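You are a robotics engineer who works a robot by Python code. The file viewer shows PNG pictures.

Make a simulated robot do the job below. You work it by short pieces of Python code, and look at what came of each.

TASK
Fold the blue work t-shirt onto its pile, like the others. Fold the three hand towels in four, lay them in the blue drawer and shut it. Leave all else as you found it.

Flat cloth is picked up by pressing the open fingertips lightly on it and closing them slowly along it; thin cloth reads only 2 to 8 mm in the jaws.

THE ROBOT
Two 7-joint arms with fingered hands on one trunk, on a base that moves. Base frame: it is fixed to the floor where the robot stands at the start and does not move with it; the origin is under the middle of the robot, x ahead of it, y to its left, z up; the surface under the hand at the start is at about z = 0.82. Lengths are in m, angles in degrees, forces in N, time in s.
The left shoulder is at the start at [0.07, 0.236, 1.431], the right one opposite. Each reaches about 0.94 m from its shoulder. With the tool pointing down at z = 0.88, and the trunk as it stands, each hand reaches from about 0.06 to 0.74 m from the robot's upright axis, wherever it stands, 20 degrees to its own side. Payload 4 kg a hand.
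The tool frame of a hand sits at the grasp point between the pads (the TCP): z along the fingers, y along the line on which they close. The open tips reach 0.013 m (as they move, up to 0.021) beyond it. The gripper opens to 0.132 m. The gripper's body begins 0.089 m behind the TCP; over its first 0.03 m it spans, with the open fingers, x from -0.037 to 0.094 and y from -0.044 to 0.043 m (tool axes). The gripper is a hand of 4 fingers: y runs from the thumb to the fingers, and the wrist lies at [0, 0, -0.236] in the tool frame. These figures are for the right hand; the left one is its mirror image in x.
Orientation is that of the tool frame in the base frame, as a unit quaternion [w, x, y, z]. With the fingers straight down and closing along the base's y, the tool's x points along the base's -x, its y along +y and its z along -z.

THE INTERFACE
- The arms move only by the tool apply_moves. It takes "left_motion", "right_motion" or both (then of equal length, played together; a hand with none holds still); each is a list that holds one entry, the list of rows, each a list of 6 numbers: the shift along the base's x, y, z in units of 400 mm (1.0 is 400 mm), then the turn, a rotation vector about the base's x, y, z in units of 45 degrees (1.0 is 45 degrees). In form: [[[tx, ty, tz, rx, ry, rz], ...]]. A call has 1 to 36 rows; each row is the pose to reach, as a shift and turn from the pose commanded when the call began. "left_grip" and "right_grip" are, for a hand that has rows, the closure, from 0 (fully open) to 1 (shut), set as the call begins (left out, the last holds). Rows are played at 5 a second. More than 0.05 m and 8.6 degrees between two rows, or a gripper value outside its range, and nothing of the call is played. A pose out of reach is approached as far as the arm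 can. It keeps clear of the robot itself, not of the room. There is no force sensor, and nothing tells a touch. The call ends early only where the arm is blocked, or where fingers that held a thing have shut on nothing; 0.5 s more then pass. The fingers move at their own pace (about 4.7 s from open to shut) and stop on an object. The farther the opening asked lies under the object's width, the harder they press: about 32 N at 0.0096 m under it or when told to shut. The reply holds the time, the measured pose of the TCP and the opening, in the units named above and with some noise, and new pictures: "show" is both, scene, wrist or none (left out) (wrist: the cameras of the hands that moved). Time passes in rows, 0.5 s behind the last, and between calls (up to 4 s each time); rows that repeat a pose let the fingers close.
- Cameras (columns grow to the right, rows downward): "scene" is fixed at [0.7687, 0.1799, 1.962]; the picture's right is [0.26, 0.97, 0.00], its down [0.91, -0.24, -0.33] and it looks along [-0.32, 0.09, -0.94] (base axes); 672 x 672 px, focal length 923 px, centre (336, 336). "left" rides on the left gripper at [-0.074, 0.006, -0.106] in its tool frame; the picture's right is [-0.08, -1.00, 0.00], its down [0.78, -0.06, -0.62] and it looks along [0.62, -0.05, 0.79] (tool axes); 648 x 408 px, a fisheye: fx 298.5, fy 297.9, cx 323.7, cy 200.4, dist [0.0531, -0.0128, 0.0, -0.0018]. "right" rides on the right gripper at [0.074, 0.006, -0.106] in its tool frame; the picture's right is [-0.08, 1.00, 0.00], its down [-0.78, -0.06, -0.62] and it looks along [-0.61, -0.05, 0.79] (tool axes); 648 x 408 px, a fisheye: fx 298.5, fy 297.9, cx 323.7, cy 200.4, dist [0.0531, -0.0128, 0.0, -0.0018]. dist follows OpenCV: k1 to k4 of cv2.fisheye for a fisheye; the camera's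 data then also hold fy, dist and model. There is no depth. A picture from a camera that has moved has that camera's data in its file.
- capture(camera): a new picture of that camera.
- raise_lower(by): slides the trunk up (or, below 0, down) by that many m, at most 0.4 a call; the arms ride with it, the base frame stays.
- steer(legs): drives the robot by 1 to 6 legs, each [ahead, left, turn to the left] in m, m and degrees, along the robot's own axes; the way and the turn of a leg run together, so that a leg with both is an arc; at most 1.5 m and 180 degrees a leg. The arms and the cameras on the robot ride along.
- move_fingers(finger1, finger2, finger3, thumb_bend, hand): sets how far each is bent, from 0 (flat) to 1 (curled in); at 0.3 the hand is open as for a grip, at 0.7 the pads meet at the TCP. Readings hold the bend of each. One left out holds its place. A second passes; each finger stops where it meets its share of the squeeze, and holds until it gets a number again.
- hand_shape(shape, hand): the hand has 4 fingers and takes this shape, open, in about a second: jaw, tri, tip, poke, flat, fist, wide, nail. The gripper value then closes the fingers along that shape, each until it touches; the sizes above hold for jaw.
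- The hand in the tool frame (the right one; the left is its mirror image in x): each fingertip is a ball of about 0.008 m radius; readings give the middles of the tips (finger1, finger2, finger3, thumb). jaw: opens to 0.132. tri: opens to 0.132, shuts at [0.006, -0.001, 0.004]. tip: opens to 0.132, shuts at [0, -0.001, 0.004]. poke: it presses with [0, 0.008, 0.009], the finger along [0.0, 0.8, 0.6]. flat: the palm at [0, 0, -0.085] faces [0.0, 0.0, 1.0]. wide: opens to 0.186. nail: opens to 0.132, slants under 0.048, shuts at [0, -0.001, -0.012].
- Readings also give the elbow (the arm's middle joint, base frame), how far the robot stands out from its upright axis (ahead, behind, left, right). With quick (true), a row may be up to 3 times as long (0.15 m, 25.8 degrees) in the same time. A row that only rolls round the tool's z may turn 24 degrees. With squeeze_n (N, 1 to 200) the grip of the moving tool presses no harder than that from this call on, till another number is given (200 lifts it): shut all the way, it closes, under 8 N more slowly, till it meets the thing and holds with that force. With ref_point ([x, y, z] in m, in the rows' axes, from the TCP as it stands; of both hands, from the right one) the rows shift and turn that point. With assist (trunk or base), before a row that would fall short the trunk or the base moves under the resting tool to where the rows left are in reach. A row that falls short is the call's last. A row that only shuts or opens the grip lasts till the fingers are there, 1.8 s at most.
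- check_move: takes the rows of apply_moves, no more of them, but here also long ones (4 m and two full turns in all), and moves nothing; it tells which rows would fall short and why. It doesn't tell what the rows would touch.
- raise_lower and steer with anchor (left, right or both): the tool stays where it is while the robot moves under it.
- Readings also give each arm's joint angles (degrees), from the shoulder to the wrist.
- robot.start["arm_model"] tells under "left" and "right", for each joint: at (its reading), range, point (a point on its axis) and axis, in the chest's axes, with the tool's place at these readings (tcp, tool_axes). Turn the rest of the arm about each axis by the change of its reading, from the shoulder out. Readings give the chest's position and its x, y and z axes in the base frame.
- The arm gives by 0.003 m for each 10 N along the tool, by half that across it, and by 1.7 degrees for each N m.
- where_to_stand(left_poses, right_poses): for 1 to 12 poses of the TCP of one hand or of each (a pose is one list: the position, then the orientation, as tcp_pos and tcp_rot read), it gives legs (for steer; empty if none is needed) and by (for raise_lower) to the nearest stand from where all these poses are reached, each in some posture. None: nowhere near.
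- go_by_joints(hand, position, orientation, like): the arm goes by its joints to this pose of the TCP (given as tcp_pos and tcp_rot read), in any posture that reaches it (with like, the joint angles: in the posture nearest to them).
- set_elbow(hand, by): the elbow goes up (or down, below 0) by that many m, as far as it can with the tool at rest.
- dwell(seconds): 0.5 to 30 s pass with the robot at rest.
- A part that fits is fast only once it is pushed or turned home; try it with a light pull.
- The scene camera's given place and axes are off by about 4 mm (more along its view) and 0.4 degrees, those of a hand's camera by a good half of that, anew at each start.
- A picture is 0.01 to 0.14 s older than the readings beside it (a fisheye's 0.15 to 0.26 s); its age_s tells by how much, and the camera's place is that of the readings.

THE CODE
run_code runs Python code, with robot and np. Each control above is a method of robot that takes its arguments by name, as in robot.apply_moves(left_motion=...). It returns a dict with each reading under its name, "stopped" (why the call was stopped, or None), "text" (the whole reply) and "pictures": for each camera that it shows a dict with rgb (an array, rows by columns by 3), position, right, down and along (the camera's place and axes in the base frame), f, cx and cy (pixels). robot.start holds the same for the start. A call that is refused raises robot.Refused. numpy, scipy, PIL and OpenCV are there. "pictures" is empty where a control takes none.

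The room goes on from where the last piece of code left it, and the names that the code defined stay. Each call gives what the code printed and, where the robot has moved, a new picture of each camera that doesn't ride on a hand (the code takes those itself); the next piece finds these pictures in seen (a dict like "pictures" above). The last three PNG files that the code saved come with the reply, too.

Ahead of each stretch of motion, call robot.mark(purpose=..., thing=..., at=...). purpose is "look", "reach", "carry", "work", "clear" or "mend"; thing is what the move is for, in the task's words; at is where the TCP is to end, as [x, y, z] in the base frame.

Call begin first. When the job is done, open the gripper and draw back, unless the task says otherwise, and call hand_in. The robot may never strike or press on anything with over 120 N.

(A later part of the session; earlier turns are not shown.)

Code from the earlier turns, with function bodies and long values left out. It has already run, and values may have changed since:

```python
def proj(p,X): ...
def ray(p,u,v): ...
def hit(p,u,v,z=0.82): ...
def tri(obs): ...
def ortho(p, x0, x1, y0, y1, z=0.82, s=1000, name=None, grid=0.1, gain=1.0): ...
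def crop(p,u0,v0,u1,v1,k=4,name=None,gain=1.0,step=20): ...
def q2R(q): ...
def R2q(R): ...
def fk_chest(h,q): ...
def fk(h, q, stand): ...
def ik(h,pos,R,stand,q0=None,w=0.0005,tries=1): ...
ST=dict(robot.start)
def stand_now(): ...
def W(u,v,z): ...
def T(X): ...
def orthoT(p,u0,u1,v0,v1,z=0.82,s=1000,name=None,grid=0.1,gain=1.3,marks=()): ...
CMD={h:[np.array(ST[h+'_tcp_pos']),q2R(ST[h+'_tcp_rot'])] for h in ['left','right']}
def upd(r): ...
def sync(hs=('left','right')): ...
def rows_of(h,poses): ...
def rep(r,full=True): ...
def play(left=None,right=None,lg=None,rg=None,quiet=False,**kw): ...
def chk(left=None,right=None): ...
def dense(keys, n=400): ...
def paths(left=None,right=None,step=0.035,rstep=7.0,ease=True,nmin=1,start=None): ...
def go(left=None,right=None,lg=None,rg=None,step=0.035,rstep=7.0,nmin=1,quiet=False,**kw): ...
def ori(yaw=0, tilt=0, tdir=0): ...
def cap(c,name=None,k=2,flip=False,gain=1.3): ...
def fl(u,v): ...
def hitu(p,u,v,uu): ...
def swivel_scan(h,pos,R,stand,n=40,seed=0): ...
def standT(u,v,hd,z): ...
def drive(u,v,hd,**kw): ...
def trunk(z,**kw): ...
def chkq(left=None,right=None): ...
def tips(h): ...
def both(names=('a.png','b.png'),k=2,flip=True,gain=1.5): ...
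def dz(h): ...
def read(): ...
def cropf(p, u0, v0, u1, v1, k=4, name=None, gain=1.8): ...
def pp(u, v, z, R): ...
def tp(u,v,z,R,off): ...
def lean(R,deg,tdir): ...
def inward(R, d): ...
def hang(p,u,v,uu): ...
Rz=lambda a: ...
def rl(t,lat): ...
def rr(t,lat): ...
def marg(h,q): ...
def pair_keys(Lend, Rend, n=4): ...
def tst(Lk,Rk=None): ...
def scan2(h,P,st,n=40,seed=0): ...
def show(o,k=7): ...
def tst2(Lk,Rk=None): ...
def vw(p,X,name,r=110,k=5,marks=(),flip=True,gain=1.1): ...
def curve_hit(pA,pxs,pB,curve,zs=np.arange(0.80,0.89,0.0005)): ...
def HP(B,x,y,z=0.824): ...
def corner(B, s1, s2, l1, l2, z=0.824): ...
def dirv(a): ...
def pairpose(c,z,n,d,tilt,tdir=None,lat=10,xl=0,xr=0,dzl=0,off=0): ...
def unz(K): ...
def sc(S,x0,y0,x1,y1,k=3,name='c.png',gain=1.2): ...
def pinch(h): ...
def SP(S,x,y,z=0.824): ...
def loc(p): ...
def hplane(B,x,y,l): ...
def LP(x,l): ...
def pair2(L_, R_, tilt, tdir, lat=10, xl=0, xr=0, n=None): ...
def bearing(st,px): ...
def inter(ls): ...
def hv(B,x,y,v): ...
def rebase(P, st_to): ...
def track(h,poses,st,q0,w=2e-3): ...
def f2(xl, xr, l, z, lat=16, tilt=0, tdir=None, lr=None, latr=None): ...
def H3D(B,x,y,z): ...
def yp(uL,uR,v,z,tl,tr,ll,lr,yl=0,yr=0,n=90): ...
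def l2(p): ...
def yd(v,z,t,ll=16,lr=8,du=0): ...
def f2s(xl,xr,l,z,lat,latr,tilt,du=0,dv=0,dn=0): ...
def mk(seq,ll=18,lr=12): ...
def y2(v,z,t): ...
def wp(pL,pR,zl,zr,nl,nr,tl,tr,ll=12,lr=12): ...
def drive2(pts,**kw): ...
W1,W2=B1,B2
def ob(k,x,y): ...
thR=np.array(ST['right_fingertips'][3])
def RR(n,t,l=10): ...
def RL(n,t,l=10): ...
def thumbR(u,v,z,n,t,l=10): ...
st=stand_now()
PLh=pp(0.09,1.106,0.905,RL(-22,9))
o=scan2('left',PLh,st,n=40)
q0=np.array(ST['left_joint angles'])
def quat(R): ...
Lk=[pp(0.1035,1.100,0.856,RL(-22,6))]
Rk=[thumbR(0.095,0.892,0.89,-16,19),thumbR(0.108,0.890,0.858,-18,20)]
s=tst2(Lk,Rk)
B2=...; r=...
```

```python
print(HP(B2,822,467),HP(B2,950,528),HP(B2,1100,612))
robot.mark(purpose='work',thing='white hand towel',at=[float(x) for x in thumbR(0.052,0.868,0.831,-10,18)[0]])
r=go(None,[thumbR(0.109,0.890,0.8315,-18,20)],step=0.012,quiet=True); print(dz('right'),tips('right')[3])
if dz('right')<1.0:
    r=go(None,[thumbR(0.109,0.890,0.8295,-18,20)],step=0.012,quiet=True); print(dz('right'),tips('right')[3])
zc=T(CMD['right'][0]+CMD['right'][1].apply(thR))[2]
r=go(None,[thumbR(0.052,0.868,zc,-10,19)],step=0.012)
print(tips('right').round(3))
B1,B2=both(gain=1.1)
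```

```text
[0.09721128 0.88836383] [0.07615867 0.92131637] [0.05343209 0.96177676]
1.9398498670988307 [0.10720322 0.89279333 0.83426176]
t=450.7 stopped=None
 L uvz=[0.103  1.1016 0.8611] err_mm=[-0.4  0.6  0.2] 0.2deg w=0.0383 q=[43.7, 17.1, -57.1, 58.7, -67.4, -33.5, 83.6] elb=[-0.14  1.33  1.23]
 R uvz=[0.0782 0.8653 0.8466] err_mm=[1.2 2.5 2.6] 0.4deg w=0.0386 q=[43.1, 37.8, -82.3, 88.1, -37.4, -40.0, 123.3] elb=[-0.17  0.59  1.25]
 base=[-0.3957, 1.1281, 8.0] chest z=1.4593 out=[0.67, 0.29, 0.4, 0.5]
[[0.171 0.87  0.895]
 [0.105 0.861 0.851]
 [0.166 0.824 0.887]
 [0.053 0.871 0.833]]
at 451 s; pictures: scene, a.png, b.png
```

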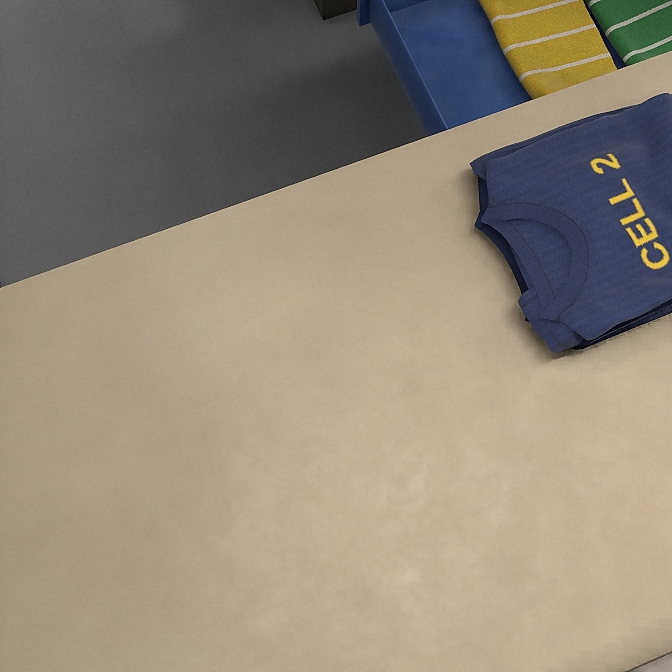

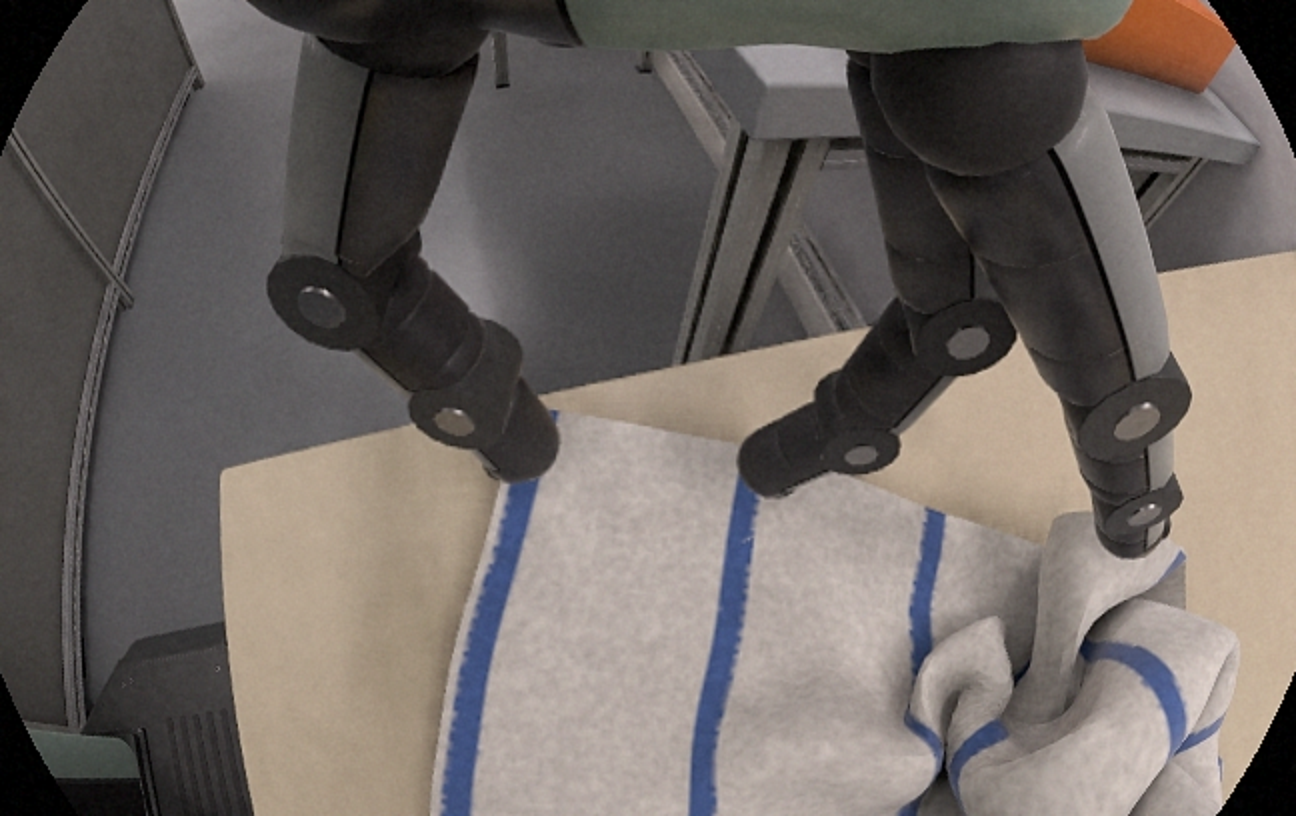

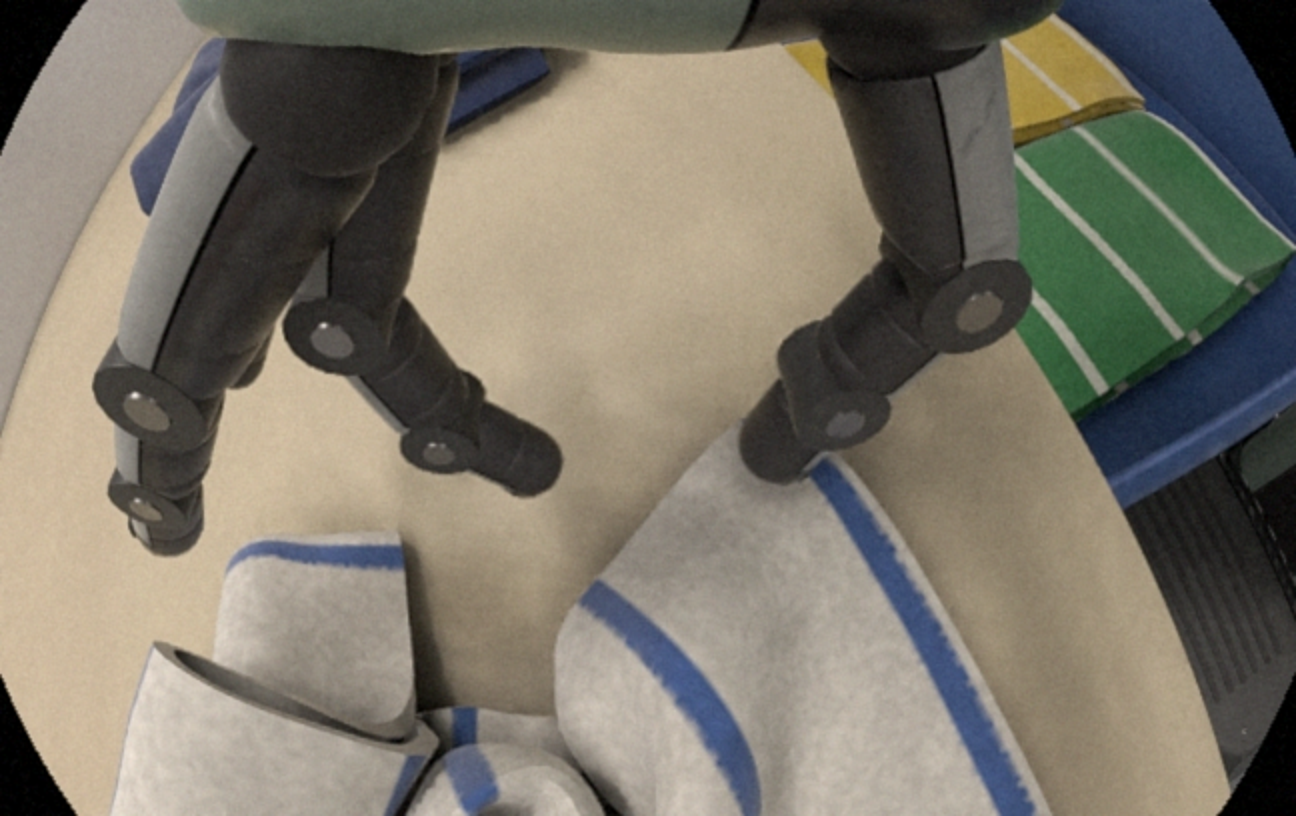

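```python
print('hem',HP(B2,838,455),HP(B2,950,625),HP(B2,1050,810))
print('side near thumb',HP(B2,738,422),HP(B2,700,462,0.828))
for z in (0.824,0.835,0.845,0.855): print(z,H3D(B2,590,588,z),H3D(B2,700,690,z),H3D(B2,555,650,z))
print('lower layer edge',HP(B2,552,715),HP(B2,465,707))
CB=corner(B1,(497,485),(470,580),(560,411),(735,441),0.824)
CB=corner(B1,(497,485),(470,580),(560,411),(735,441),0.828)
print(tri([(W1,*fl(795,567)),(B1,*fl(747,443))]), T(tri([(W1,*fl(886,615)),(B1,*fl(936,511))])[0]))
```

```text
hem [0.03917364 0.87365275] [0.03067621 0.92001318] [0.02379087 0.96634916]
side near thumb [0.05886653 0.85563262] [0.07081846 0.86410997]
0.824 [0.107 0.884 0.824] [0.087 0.915 0.824] [0.119 0.897 0.824]
0.835 [0.103 0.887 0.835] [0.084 0.916 0.835] [0.114 0.899 0.835]
0.845 [0.099 0.89  0.845] [0.082 0.917 0.845] [0.109 0.901 0.845]
0.855 [0.095 0.893 0.855] [0.08  0.917 0.855] [0.105 0.903 0.855]
lower layer edge [0.12349866 0.91202396] [0.14779494 0.90524503]
corner [0.0806 1.1387] edge dir -117.7 side dir -25.9
corner [0.0805 1.1365] edge dir -117.7 side dir -25.9
(array([0.17500334, 1.29222149, 0.8429753 ]), [array([ 0.9, -0.5]), array([-1.4,  1.1])]) [0.18658799 1.07106497 0.8295372 ]
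at 451 s; pictures: none, as the robot has not moved
```

```python
r=go(None,[thumbR(0.026,0.875,zc,0,20)],step=0.012)
print(tips('right').round(3))
B1,B2=both(gain=1.1)
```

```text
t=451.8 stopped=None
 L uvz=[0.1031 1.1015 0.8608] err_mm=[-0.3  0.5 -0.1] 0.2deg w=0.0383 q=[43.7, 17.1, -57.1, 58.7, -67.4, -33.5, 83.6] elb=[-0.14  1.33  1.23]
 R uvz=[0.0525 0.876  0.8468] err_mm=[1.2 1.8 2.3] 0.5deg w=0.0393 q=[43.0, 40.2, -85.3, 92.4, -34.2, -38.2, 114.9] elb=[-0.17  0.58  1.25]
 base=[-0.3958, 1.1281, 8.0] chest z=1.4592 out=[0.67, 0.29, 0.4, 0.51]
[[0.143 0.896 0.896]
 [0.08  0.877 0.852]
 [0.146 0.851 0.888]
 [0.027 0.877 0.833]]
at 452 s; pictures: scene, a.png, b.png
```

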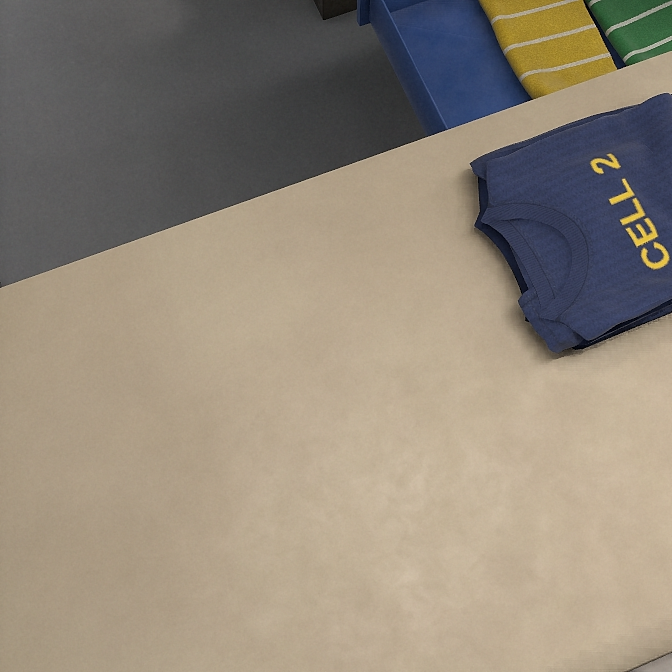

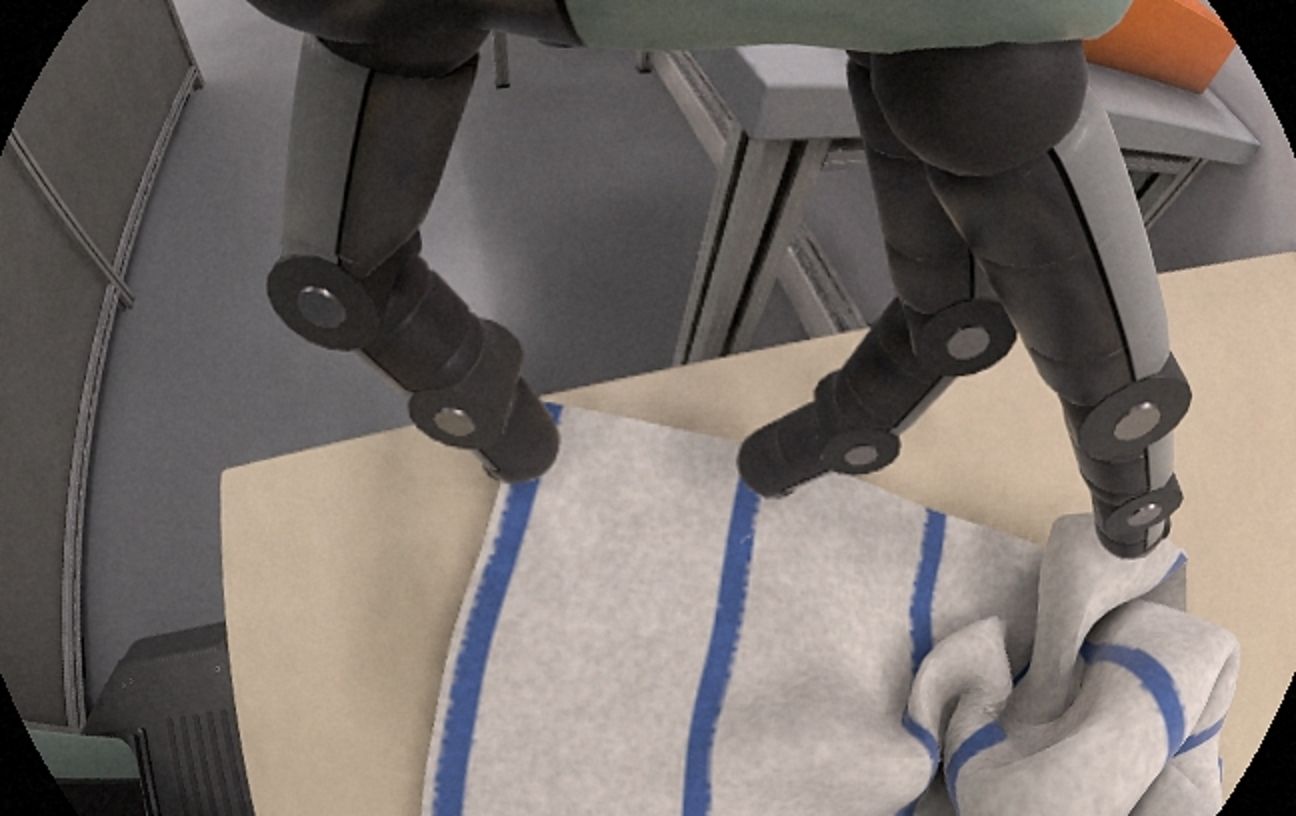

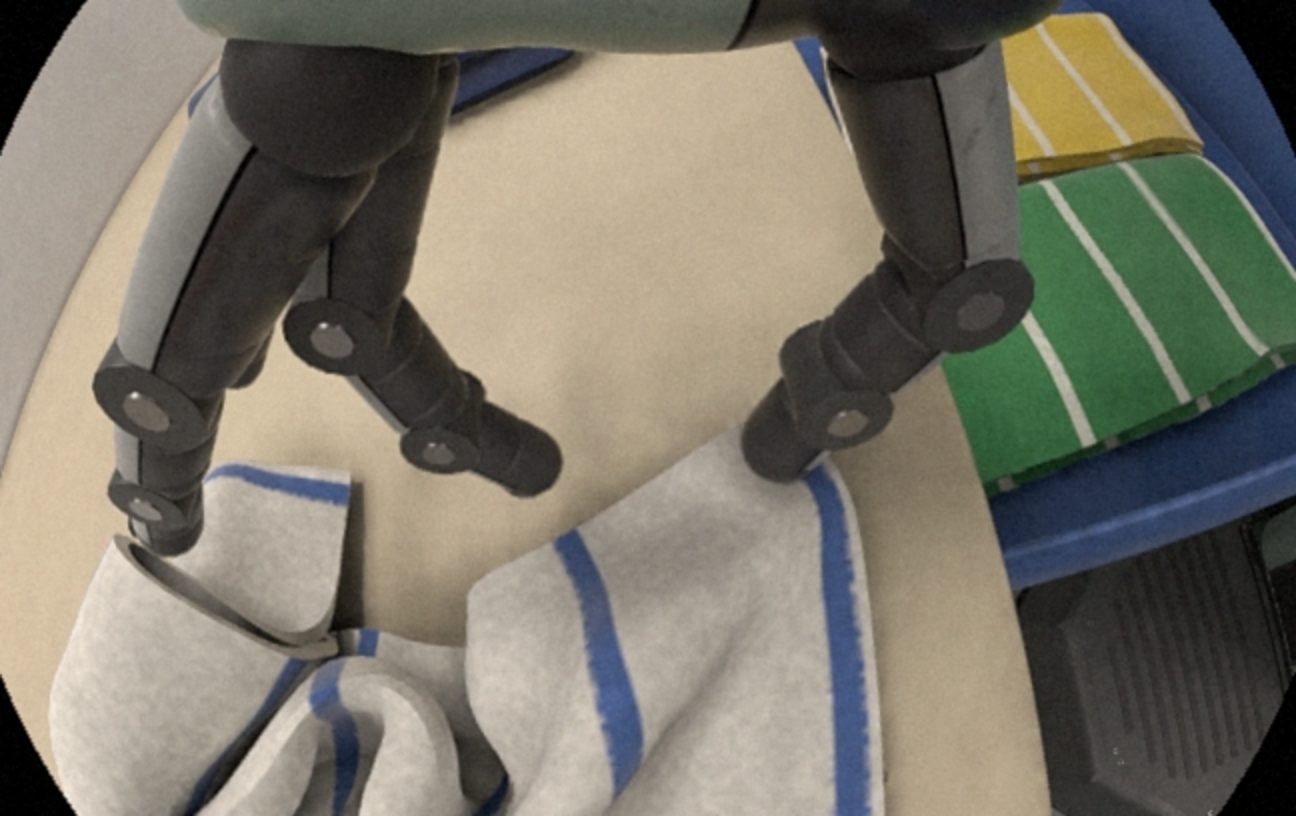

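```python
print('hem',HP(B2,828,455),HP(B2,858,530),HP(B2,878,680))
print('side',HP(B2,735,425),HP(B2,660,478,0.828))
for z in (0.824,0.835,0.845): print(z,H3D(B2,565,535,z),H3D(B2,468,595,z))
print('table',HP(B1,220,470,0.82),HP(B1,640,372,0.82))
for z in (0.824,0.83): CB=corner(B1,(499,485),(464,590),(563,405),(735,440),z)
```

```text
hem [0.01529428 0.8769092 ] [0.01223279 0.89639414] [0.01401261 0.92999307]
side [0.03632686 0.86365074] [0.05614807 0.8753645 ]
0.824 [0.084 0.884 0.824] [0.114 0.897 0.824]
0.835 [0.079 0.888 0.835] [0.106 0.9   0.835]
0.845 [0.074 0.891 0.845] [0.099 0.902 0.845]
table [-0.0169899  1.1433703] [0.11851038 1.142628  ]
corner [0.0835 1.14  ] edge dir -120.3 side dir -27.9
corner [0.0832 1.1366] edge dir -120.3 side dir -27.9
at 452 s; pictures: none, as the robot has not moved
```

```python
robot.mark(purpose='reach',thing='white hand towel',at=[float(x) for x in W(0.1038,1.1038,0.834)])
Lk=[pp(0.1038,1.1035,0.85,RL(-24,4)),pp(0.1038,1.1035,0.840,RL(-24,2)),pp(0.1038,1.1035,0.8295,RL(-24,1.5))]
Rk=[thumbR(0.026,0.876,zc,24,19),thumbR(0.026,0.876,zc,28,11),thumbR(0.026,0.876,0.829,28,2)]
s=tst2(Lk,Rk); print(s)
if 'every' in s:
    r=go(Lk,Rk,step=0.012,rstep=6)
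    print(tips('right').round(3)); print(tips('left').round(3))
    B1,B2=both(gain=1.1)
```

```text
every row is in reach
t=453.9 stopped=None
 L uvz=[0.1044 1.1044 0.8368] err_mm=[0.4 0.1 2.4] 0.4deg w=0.0386 q=[47.7, 10.2, -59.3, 41.8, -67.2, -30.4, 76.3] elb=[-0.12  1.28  1.24]
 R uvz=[0.0522 0.8916 0.8376] err_mm=[1.1 3.1 4.1] 0.2deg w=0.0399 q=[54.8, 26.4, -89.7, 69.2, -58.9, -13.8, 99.1] elb=[-0.11  0.65  1.27]
 base=[-0.3958, 1.1281, 8.0] chest z=1.4604 out=[0.68, 0.29, 0.36, 0.43]
[[0.132 0.957 0.858]
 [0.077 0.905 0.834]
 [0.155 0.919 0.849]
 [0.026 0.878 0.833]]
[[0.19  1.045 0.854]
 [0.13  1.092 0.833]
 [0.208 1.085 0.847]
 [0.078 1.115 0.832]]
at 454 s; pictures: scene, a.png, b.png
```

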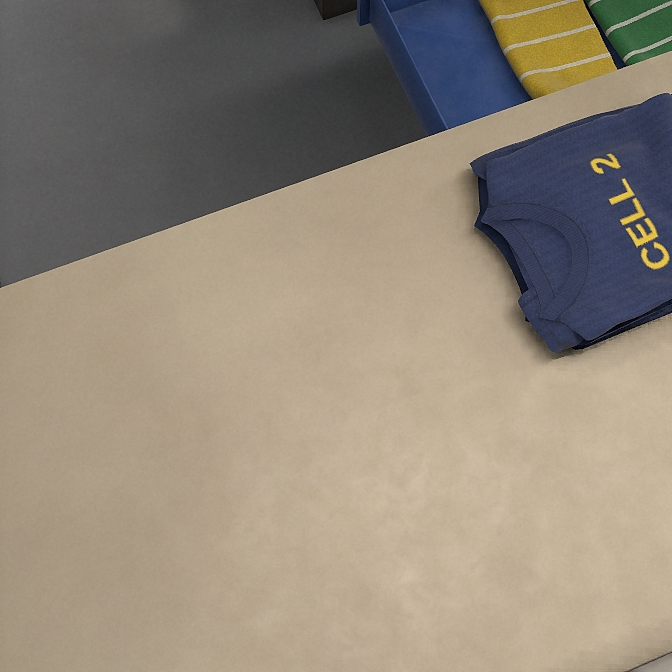

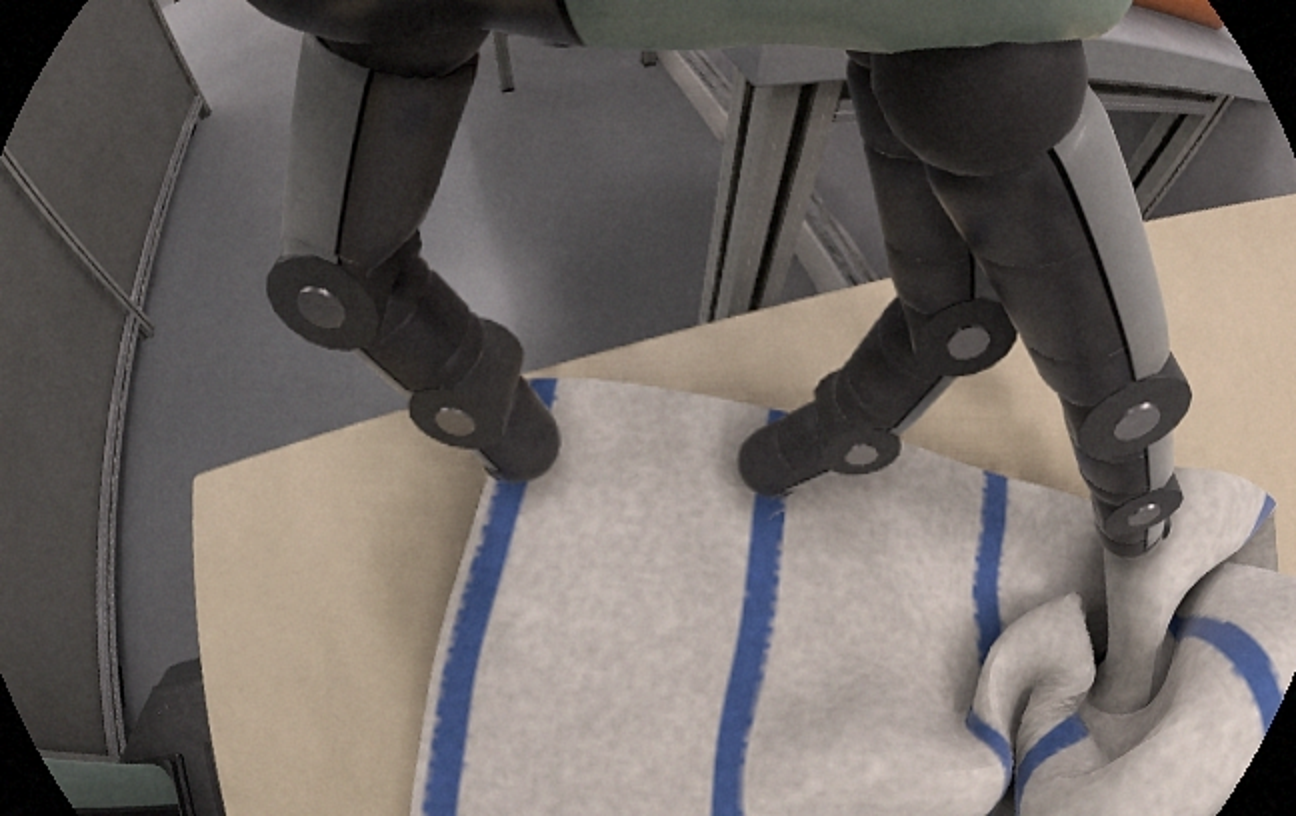

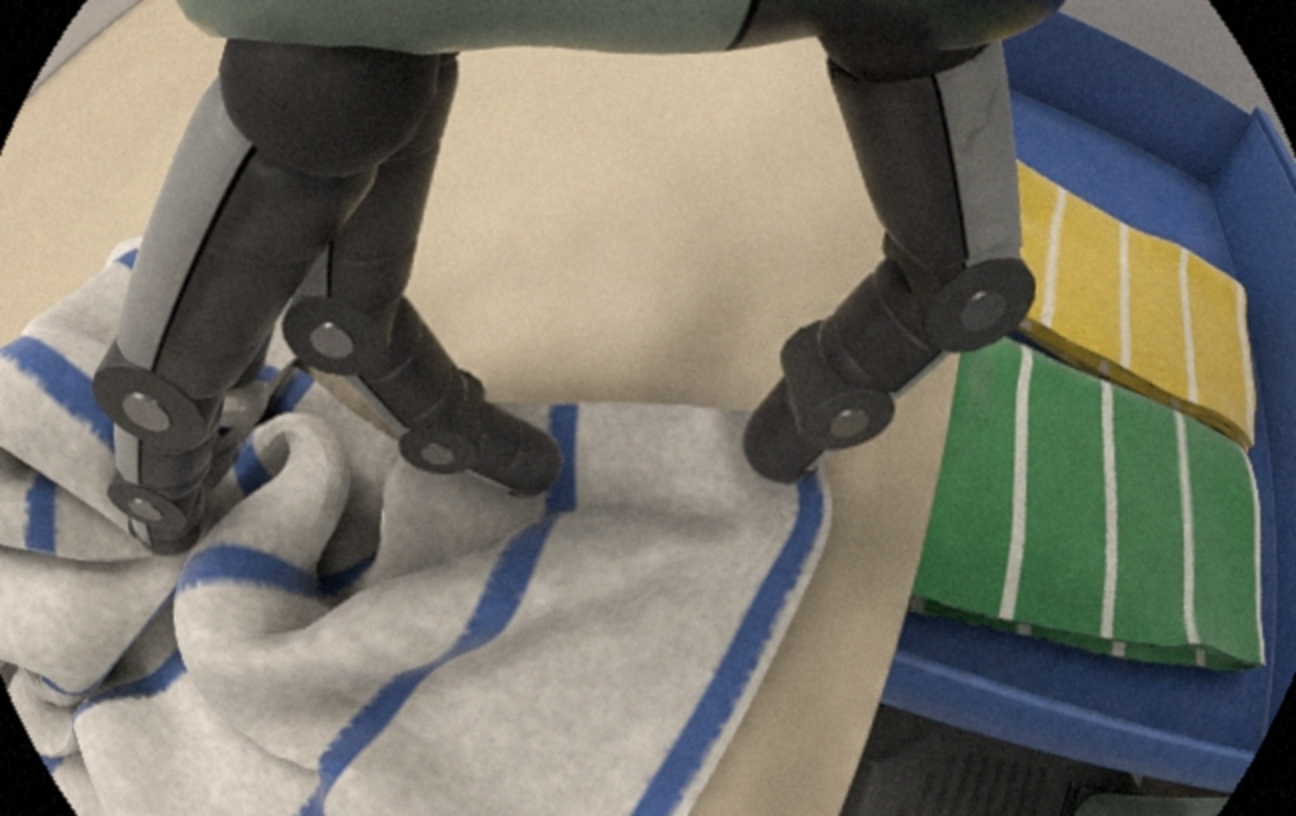

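```python
r=play([tuple(CMD['left'])]*8,[tuple(CMD['right'])]*8,lg=1.0,rg=1.0,squeeze_n=14)
B1,B2=both(gain=1.1)
```

```text
t=458.0 stopped=None
 L uvz=[0.1049 1.1039 0.8371] err_mm=[ 0.9 -0.4  2.7] 0.3deg w=0.0013 q=[47.6, 10.3, -59.3, 41.9, -67.1, -30.4, 76.3] elb=[-0.12  1.29  1.24]
 R uvz=[0.0514 0.8906 0.8376] err_mm=[0.3 2.  4.1] 0.2deg w=0.0033 q=[54.8, 26.5, -89.7, 69.4, -58.9, -13.9, 99.1] elb=[-0.11  0.65  1.27]
 base=[-0.3958, 1.1281, 8.0] chest z=1.4603 out=[0.65, 0.29, 0.36, 0.43]
at 458 s; pictures: scene, a.png, b.png
```

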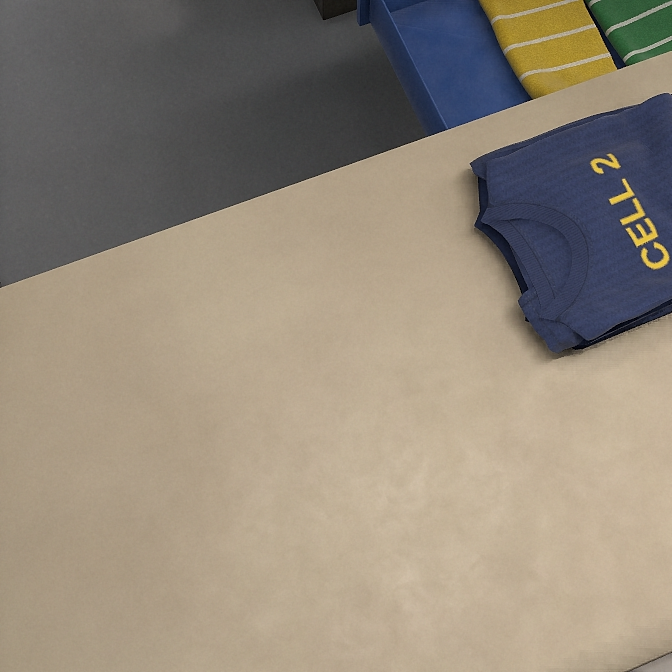

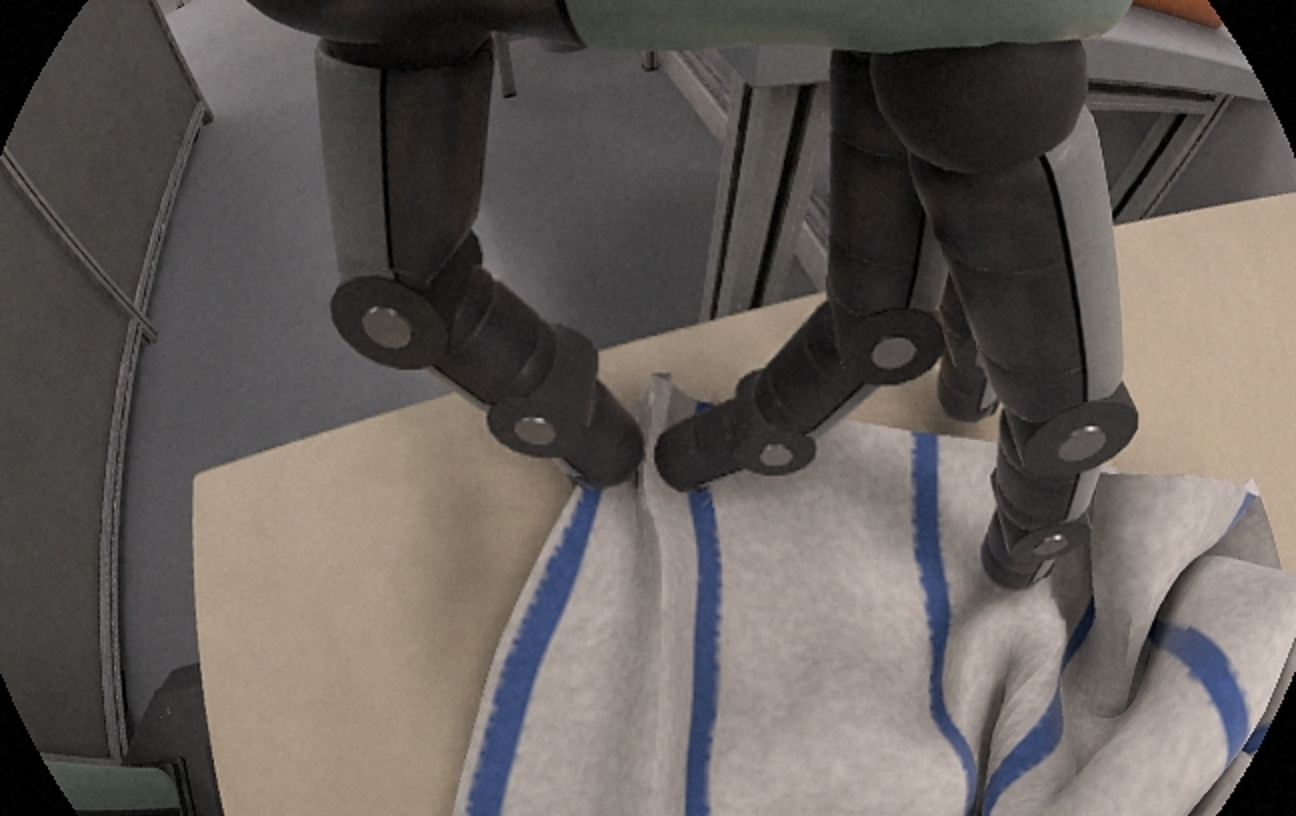

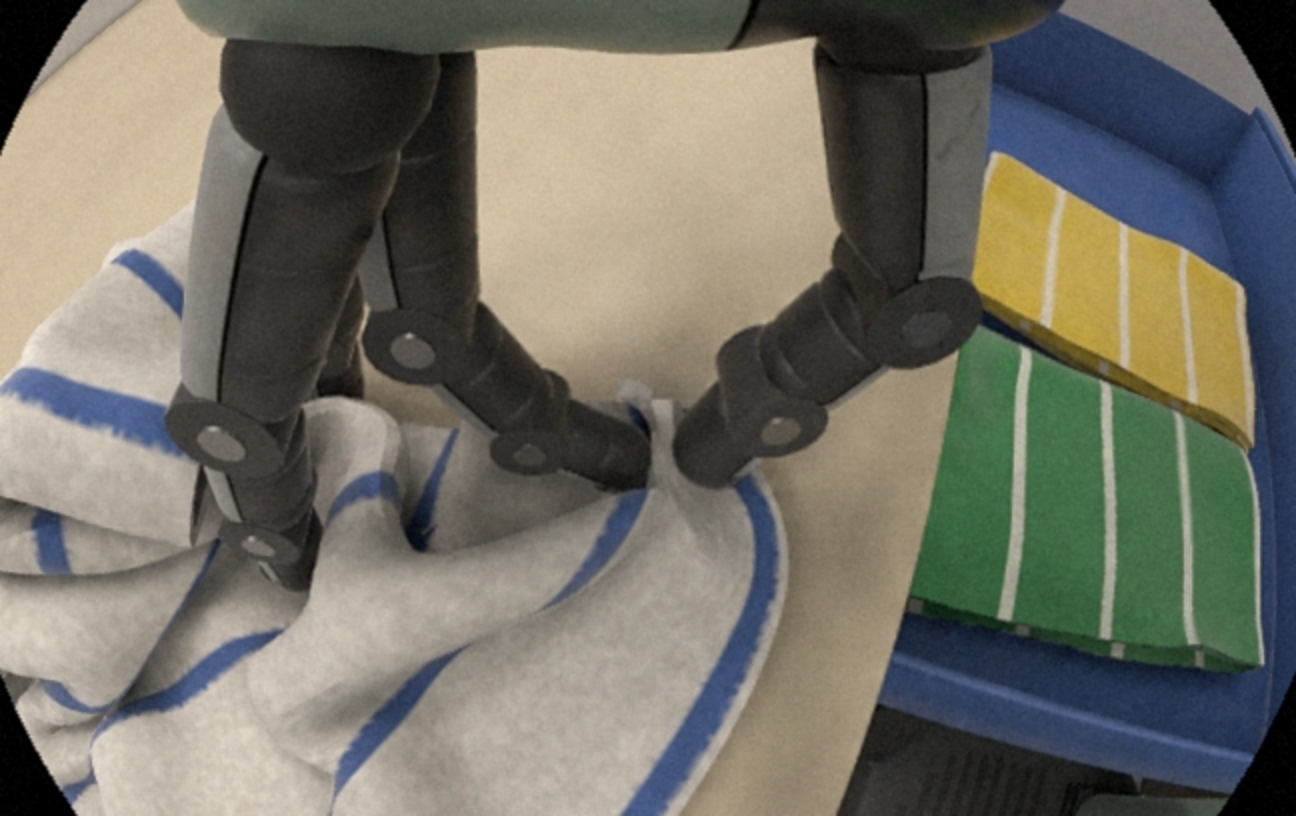

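```python
st=stand_now()
K1=(pp(0.104,1.104,0.865,RL(-22,5)),pp(0.053,0.888,0.865,RR(25,5)))
K2=pairpose((0.115,0.99),0.99,-5,0.236,22,lat=10,xl=-10,xr=14)
K3=pairpose((0.16,0.985),1.15,-4,0.243,46,lat=12,xl=-4,xr=6)
K4=pairpose((0.185,0.985),1.30,-4,0.245,66,lat=15)
K5=pairpose((0.195,0.985),1.385,-4,0.245,76,lat=16)
s=tst2(*unz([K1,K2,K3,K4,K5])); print(s)
for i,h in enumerate(('left','right')):
    print(h); show(scan2(h,K5[i],st,n=40),8)
robot.mark(purpose='carry',thing='white hand towel',at=[float(x) for x in K5[0][0]])
if 'every' in tst2(*unz([K1,K2])):
    r=go(*unz([K1,K2]),step=0.025)
    B1,B2=both(gain=1.1)
```

```text
every row is in reach
left
   19 [ 29.  -4.   5. 124. -65. -66.  55.] [-0.19  1.22  1.17]
   20 [ 30.   4.  -0. 124. -63. -63.  62.] [-0.19  1.27  1.18]
   19 [ 32.  14.  -8. 125. -58. -60.  70.] [-0.18  1.32  1.19]
   19 [ 35.  23. -15. 125. -53. -58.  77.] [-0.18  1.37  1.21]
   19 [ 40.  32. -24. 125. -48. -55.  84.] [-0.17  1.42  1.25]
   18 [ 47.  41. -36. 126. -42. -53.  91.] [-0.17  1.46  1.3 ]
   18 [ 53.  45. -43. 126. -38. -51.  95.] [-0.17  1.48  1.32]
   18 [ 70.  53. -65. 126. -30. -49. 103.] [-0.17  1.5   1.39]
   3 [ 135.   38. -144.  127.   -0.  -46.  132.] [-0.17  1.44  1.64]
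right
   12 [ 24.  -8.  11. 132. -63. -74.  50.] [-0.21  0.81  1.16]
   12 [ 25.  -4.   9. 132. -64. -73.  55.] [-0.2   0.8   1.16]
   2 [ 20. -21.  11. 133. -36. -76.  12.] [-0.24  0.89  1.16]
   12 [ 27.  10.   1. 132. -66. -70.  72.] [-0.19  0.71  1.17]
   12 [ 32.  26.  -9. 132. -61. -66.  87.] [-0.18  0.63  1.21]
   12 [ 38.  38. -21. 132. -55. -63.  97.] [-0.18  0.57  1.26]
   12 [ 44.  46. -30. 132. -51. -62. 103.] [-0.17  0.54  1.3 ]
   11 [ 68.  58. -60. 133. -41. -59. 115.] [-0.17  0.5   1.4 ]
   11 [ 80.  60. -74. 133. -37. -58. 119.] [-0.17  0.49  1.43]
t=461.0 stopped=None
 L uvz=[0.124  1.1078 0.9943] err_mm=[ 0.5 -0.8 -0.3] 0.3deg w=0.0007 q=[41.0, 29.0, -51.0, 94.0, -70.9, -45.9, 104.1] elb=[-0.17  1.4   1.23]
 R uvz=[0.1031 0.8727 0.9948] err_mm=[0.3 1.  0.2] 0.2deg w=0.0026 q=[60.0, 43.1, -82.6, 105.2, -58.7, -38.3, 127.0] elb=[-0.13  0.56  1.33]
 base=[-0.3958, 1.1281, 8.0] chest z=1.4595 out=[0.67, 0.29, 0.47, 0.52]
at 462 s; pictures: scene, a.png, b.png
```

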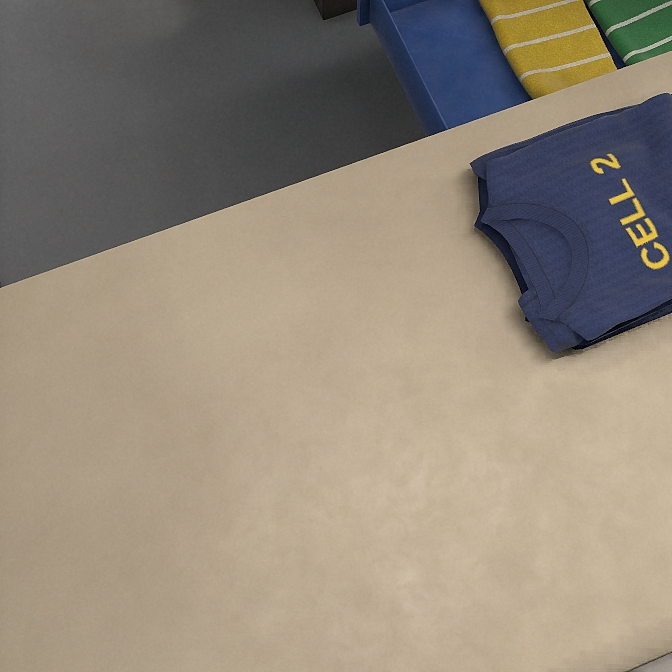

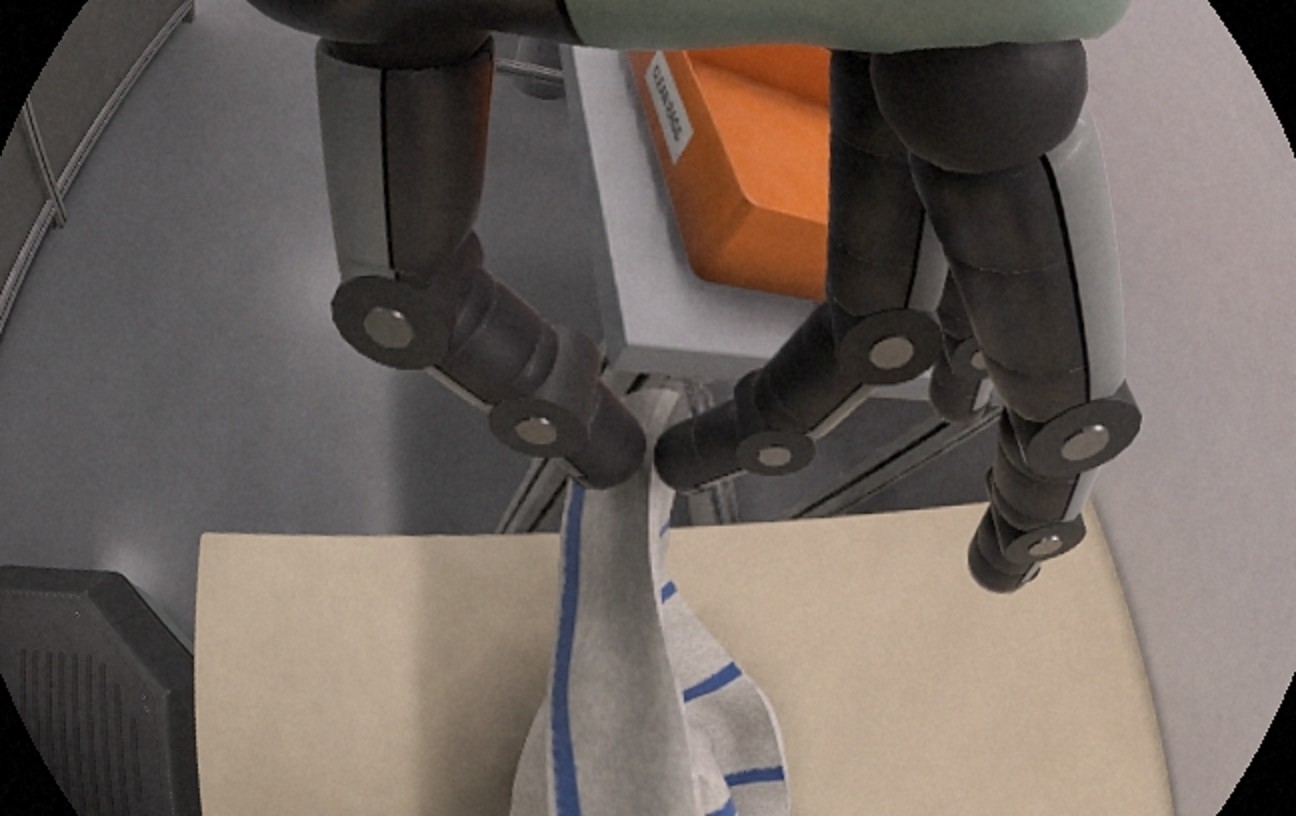

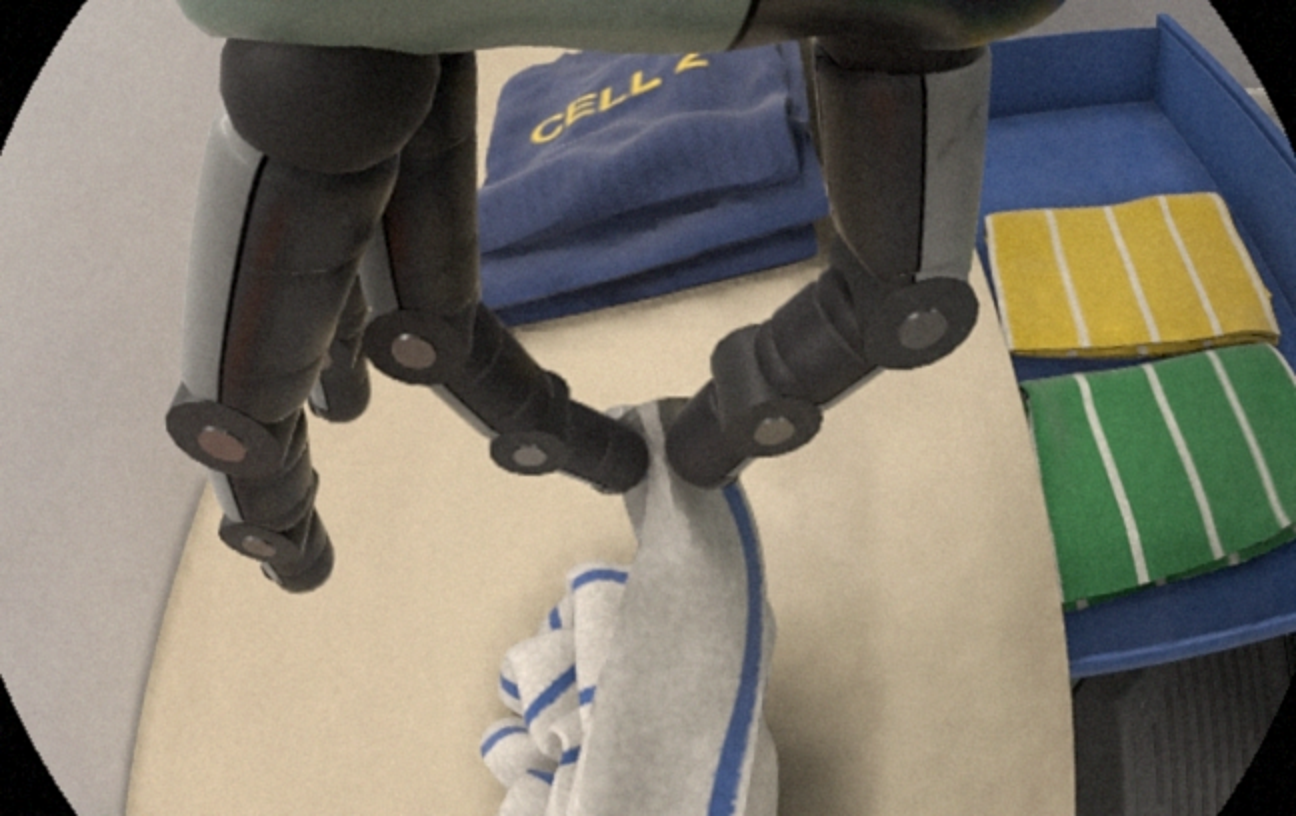

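```python
s=tst2(*unz([K3,K4,K5])); print(s)
if 'every' in s:
    r=go(*unz([K3,K4,K5]),step=0.03)
    B1,B2=both(gain=1.2)
```

```text
every row is in reach
t=468.4 stopped=None
 L uvz=[0.1993 1.1087 1.3863] err_mm=[ 0.3 -0.2  0.1] 0.3deg w=0.0007 q=[48.2, 40.5, -35.8, 126.2, -43.3, -53.8, 92.3] elb=[-0.17  1.46  1.3 ]
 R uvz=[0.1819 0.8629 1.3867] err_mm=[0.1 1.2 0.5] 0.2deg w=0.002 q=[75.4, 59.5, -67.3, 133.9, -41.1, -58.1, 119.8] elb=[-0.17  0.49  1.42]
 base=[-0.3958, 1.1281, 8.0] chest z=1.4597 out=[0.69, 0.29, 0.53, 0.59]
at 469 s; pictures: scene, a.png, b.png
```

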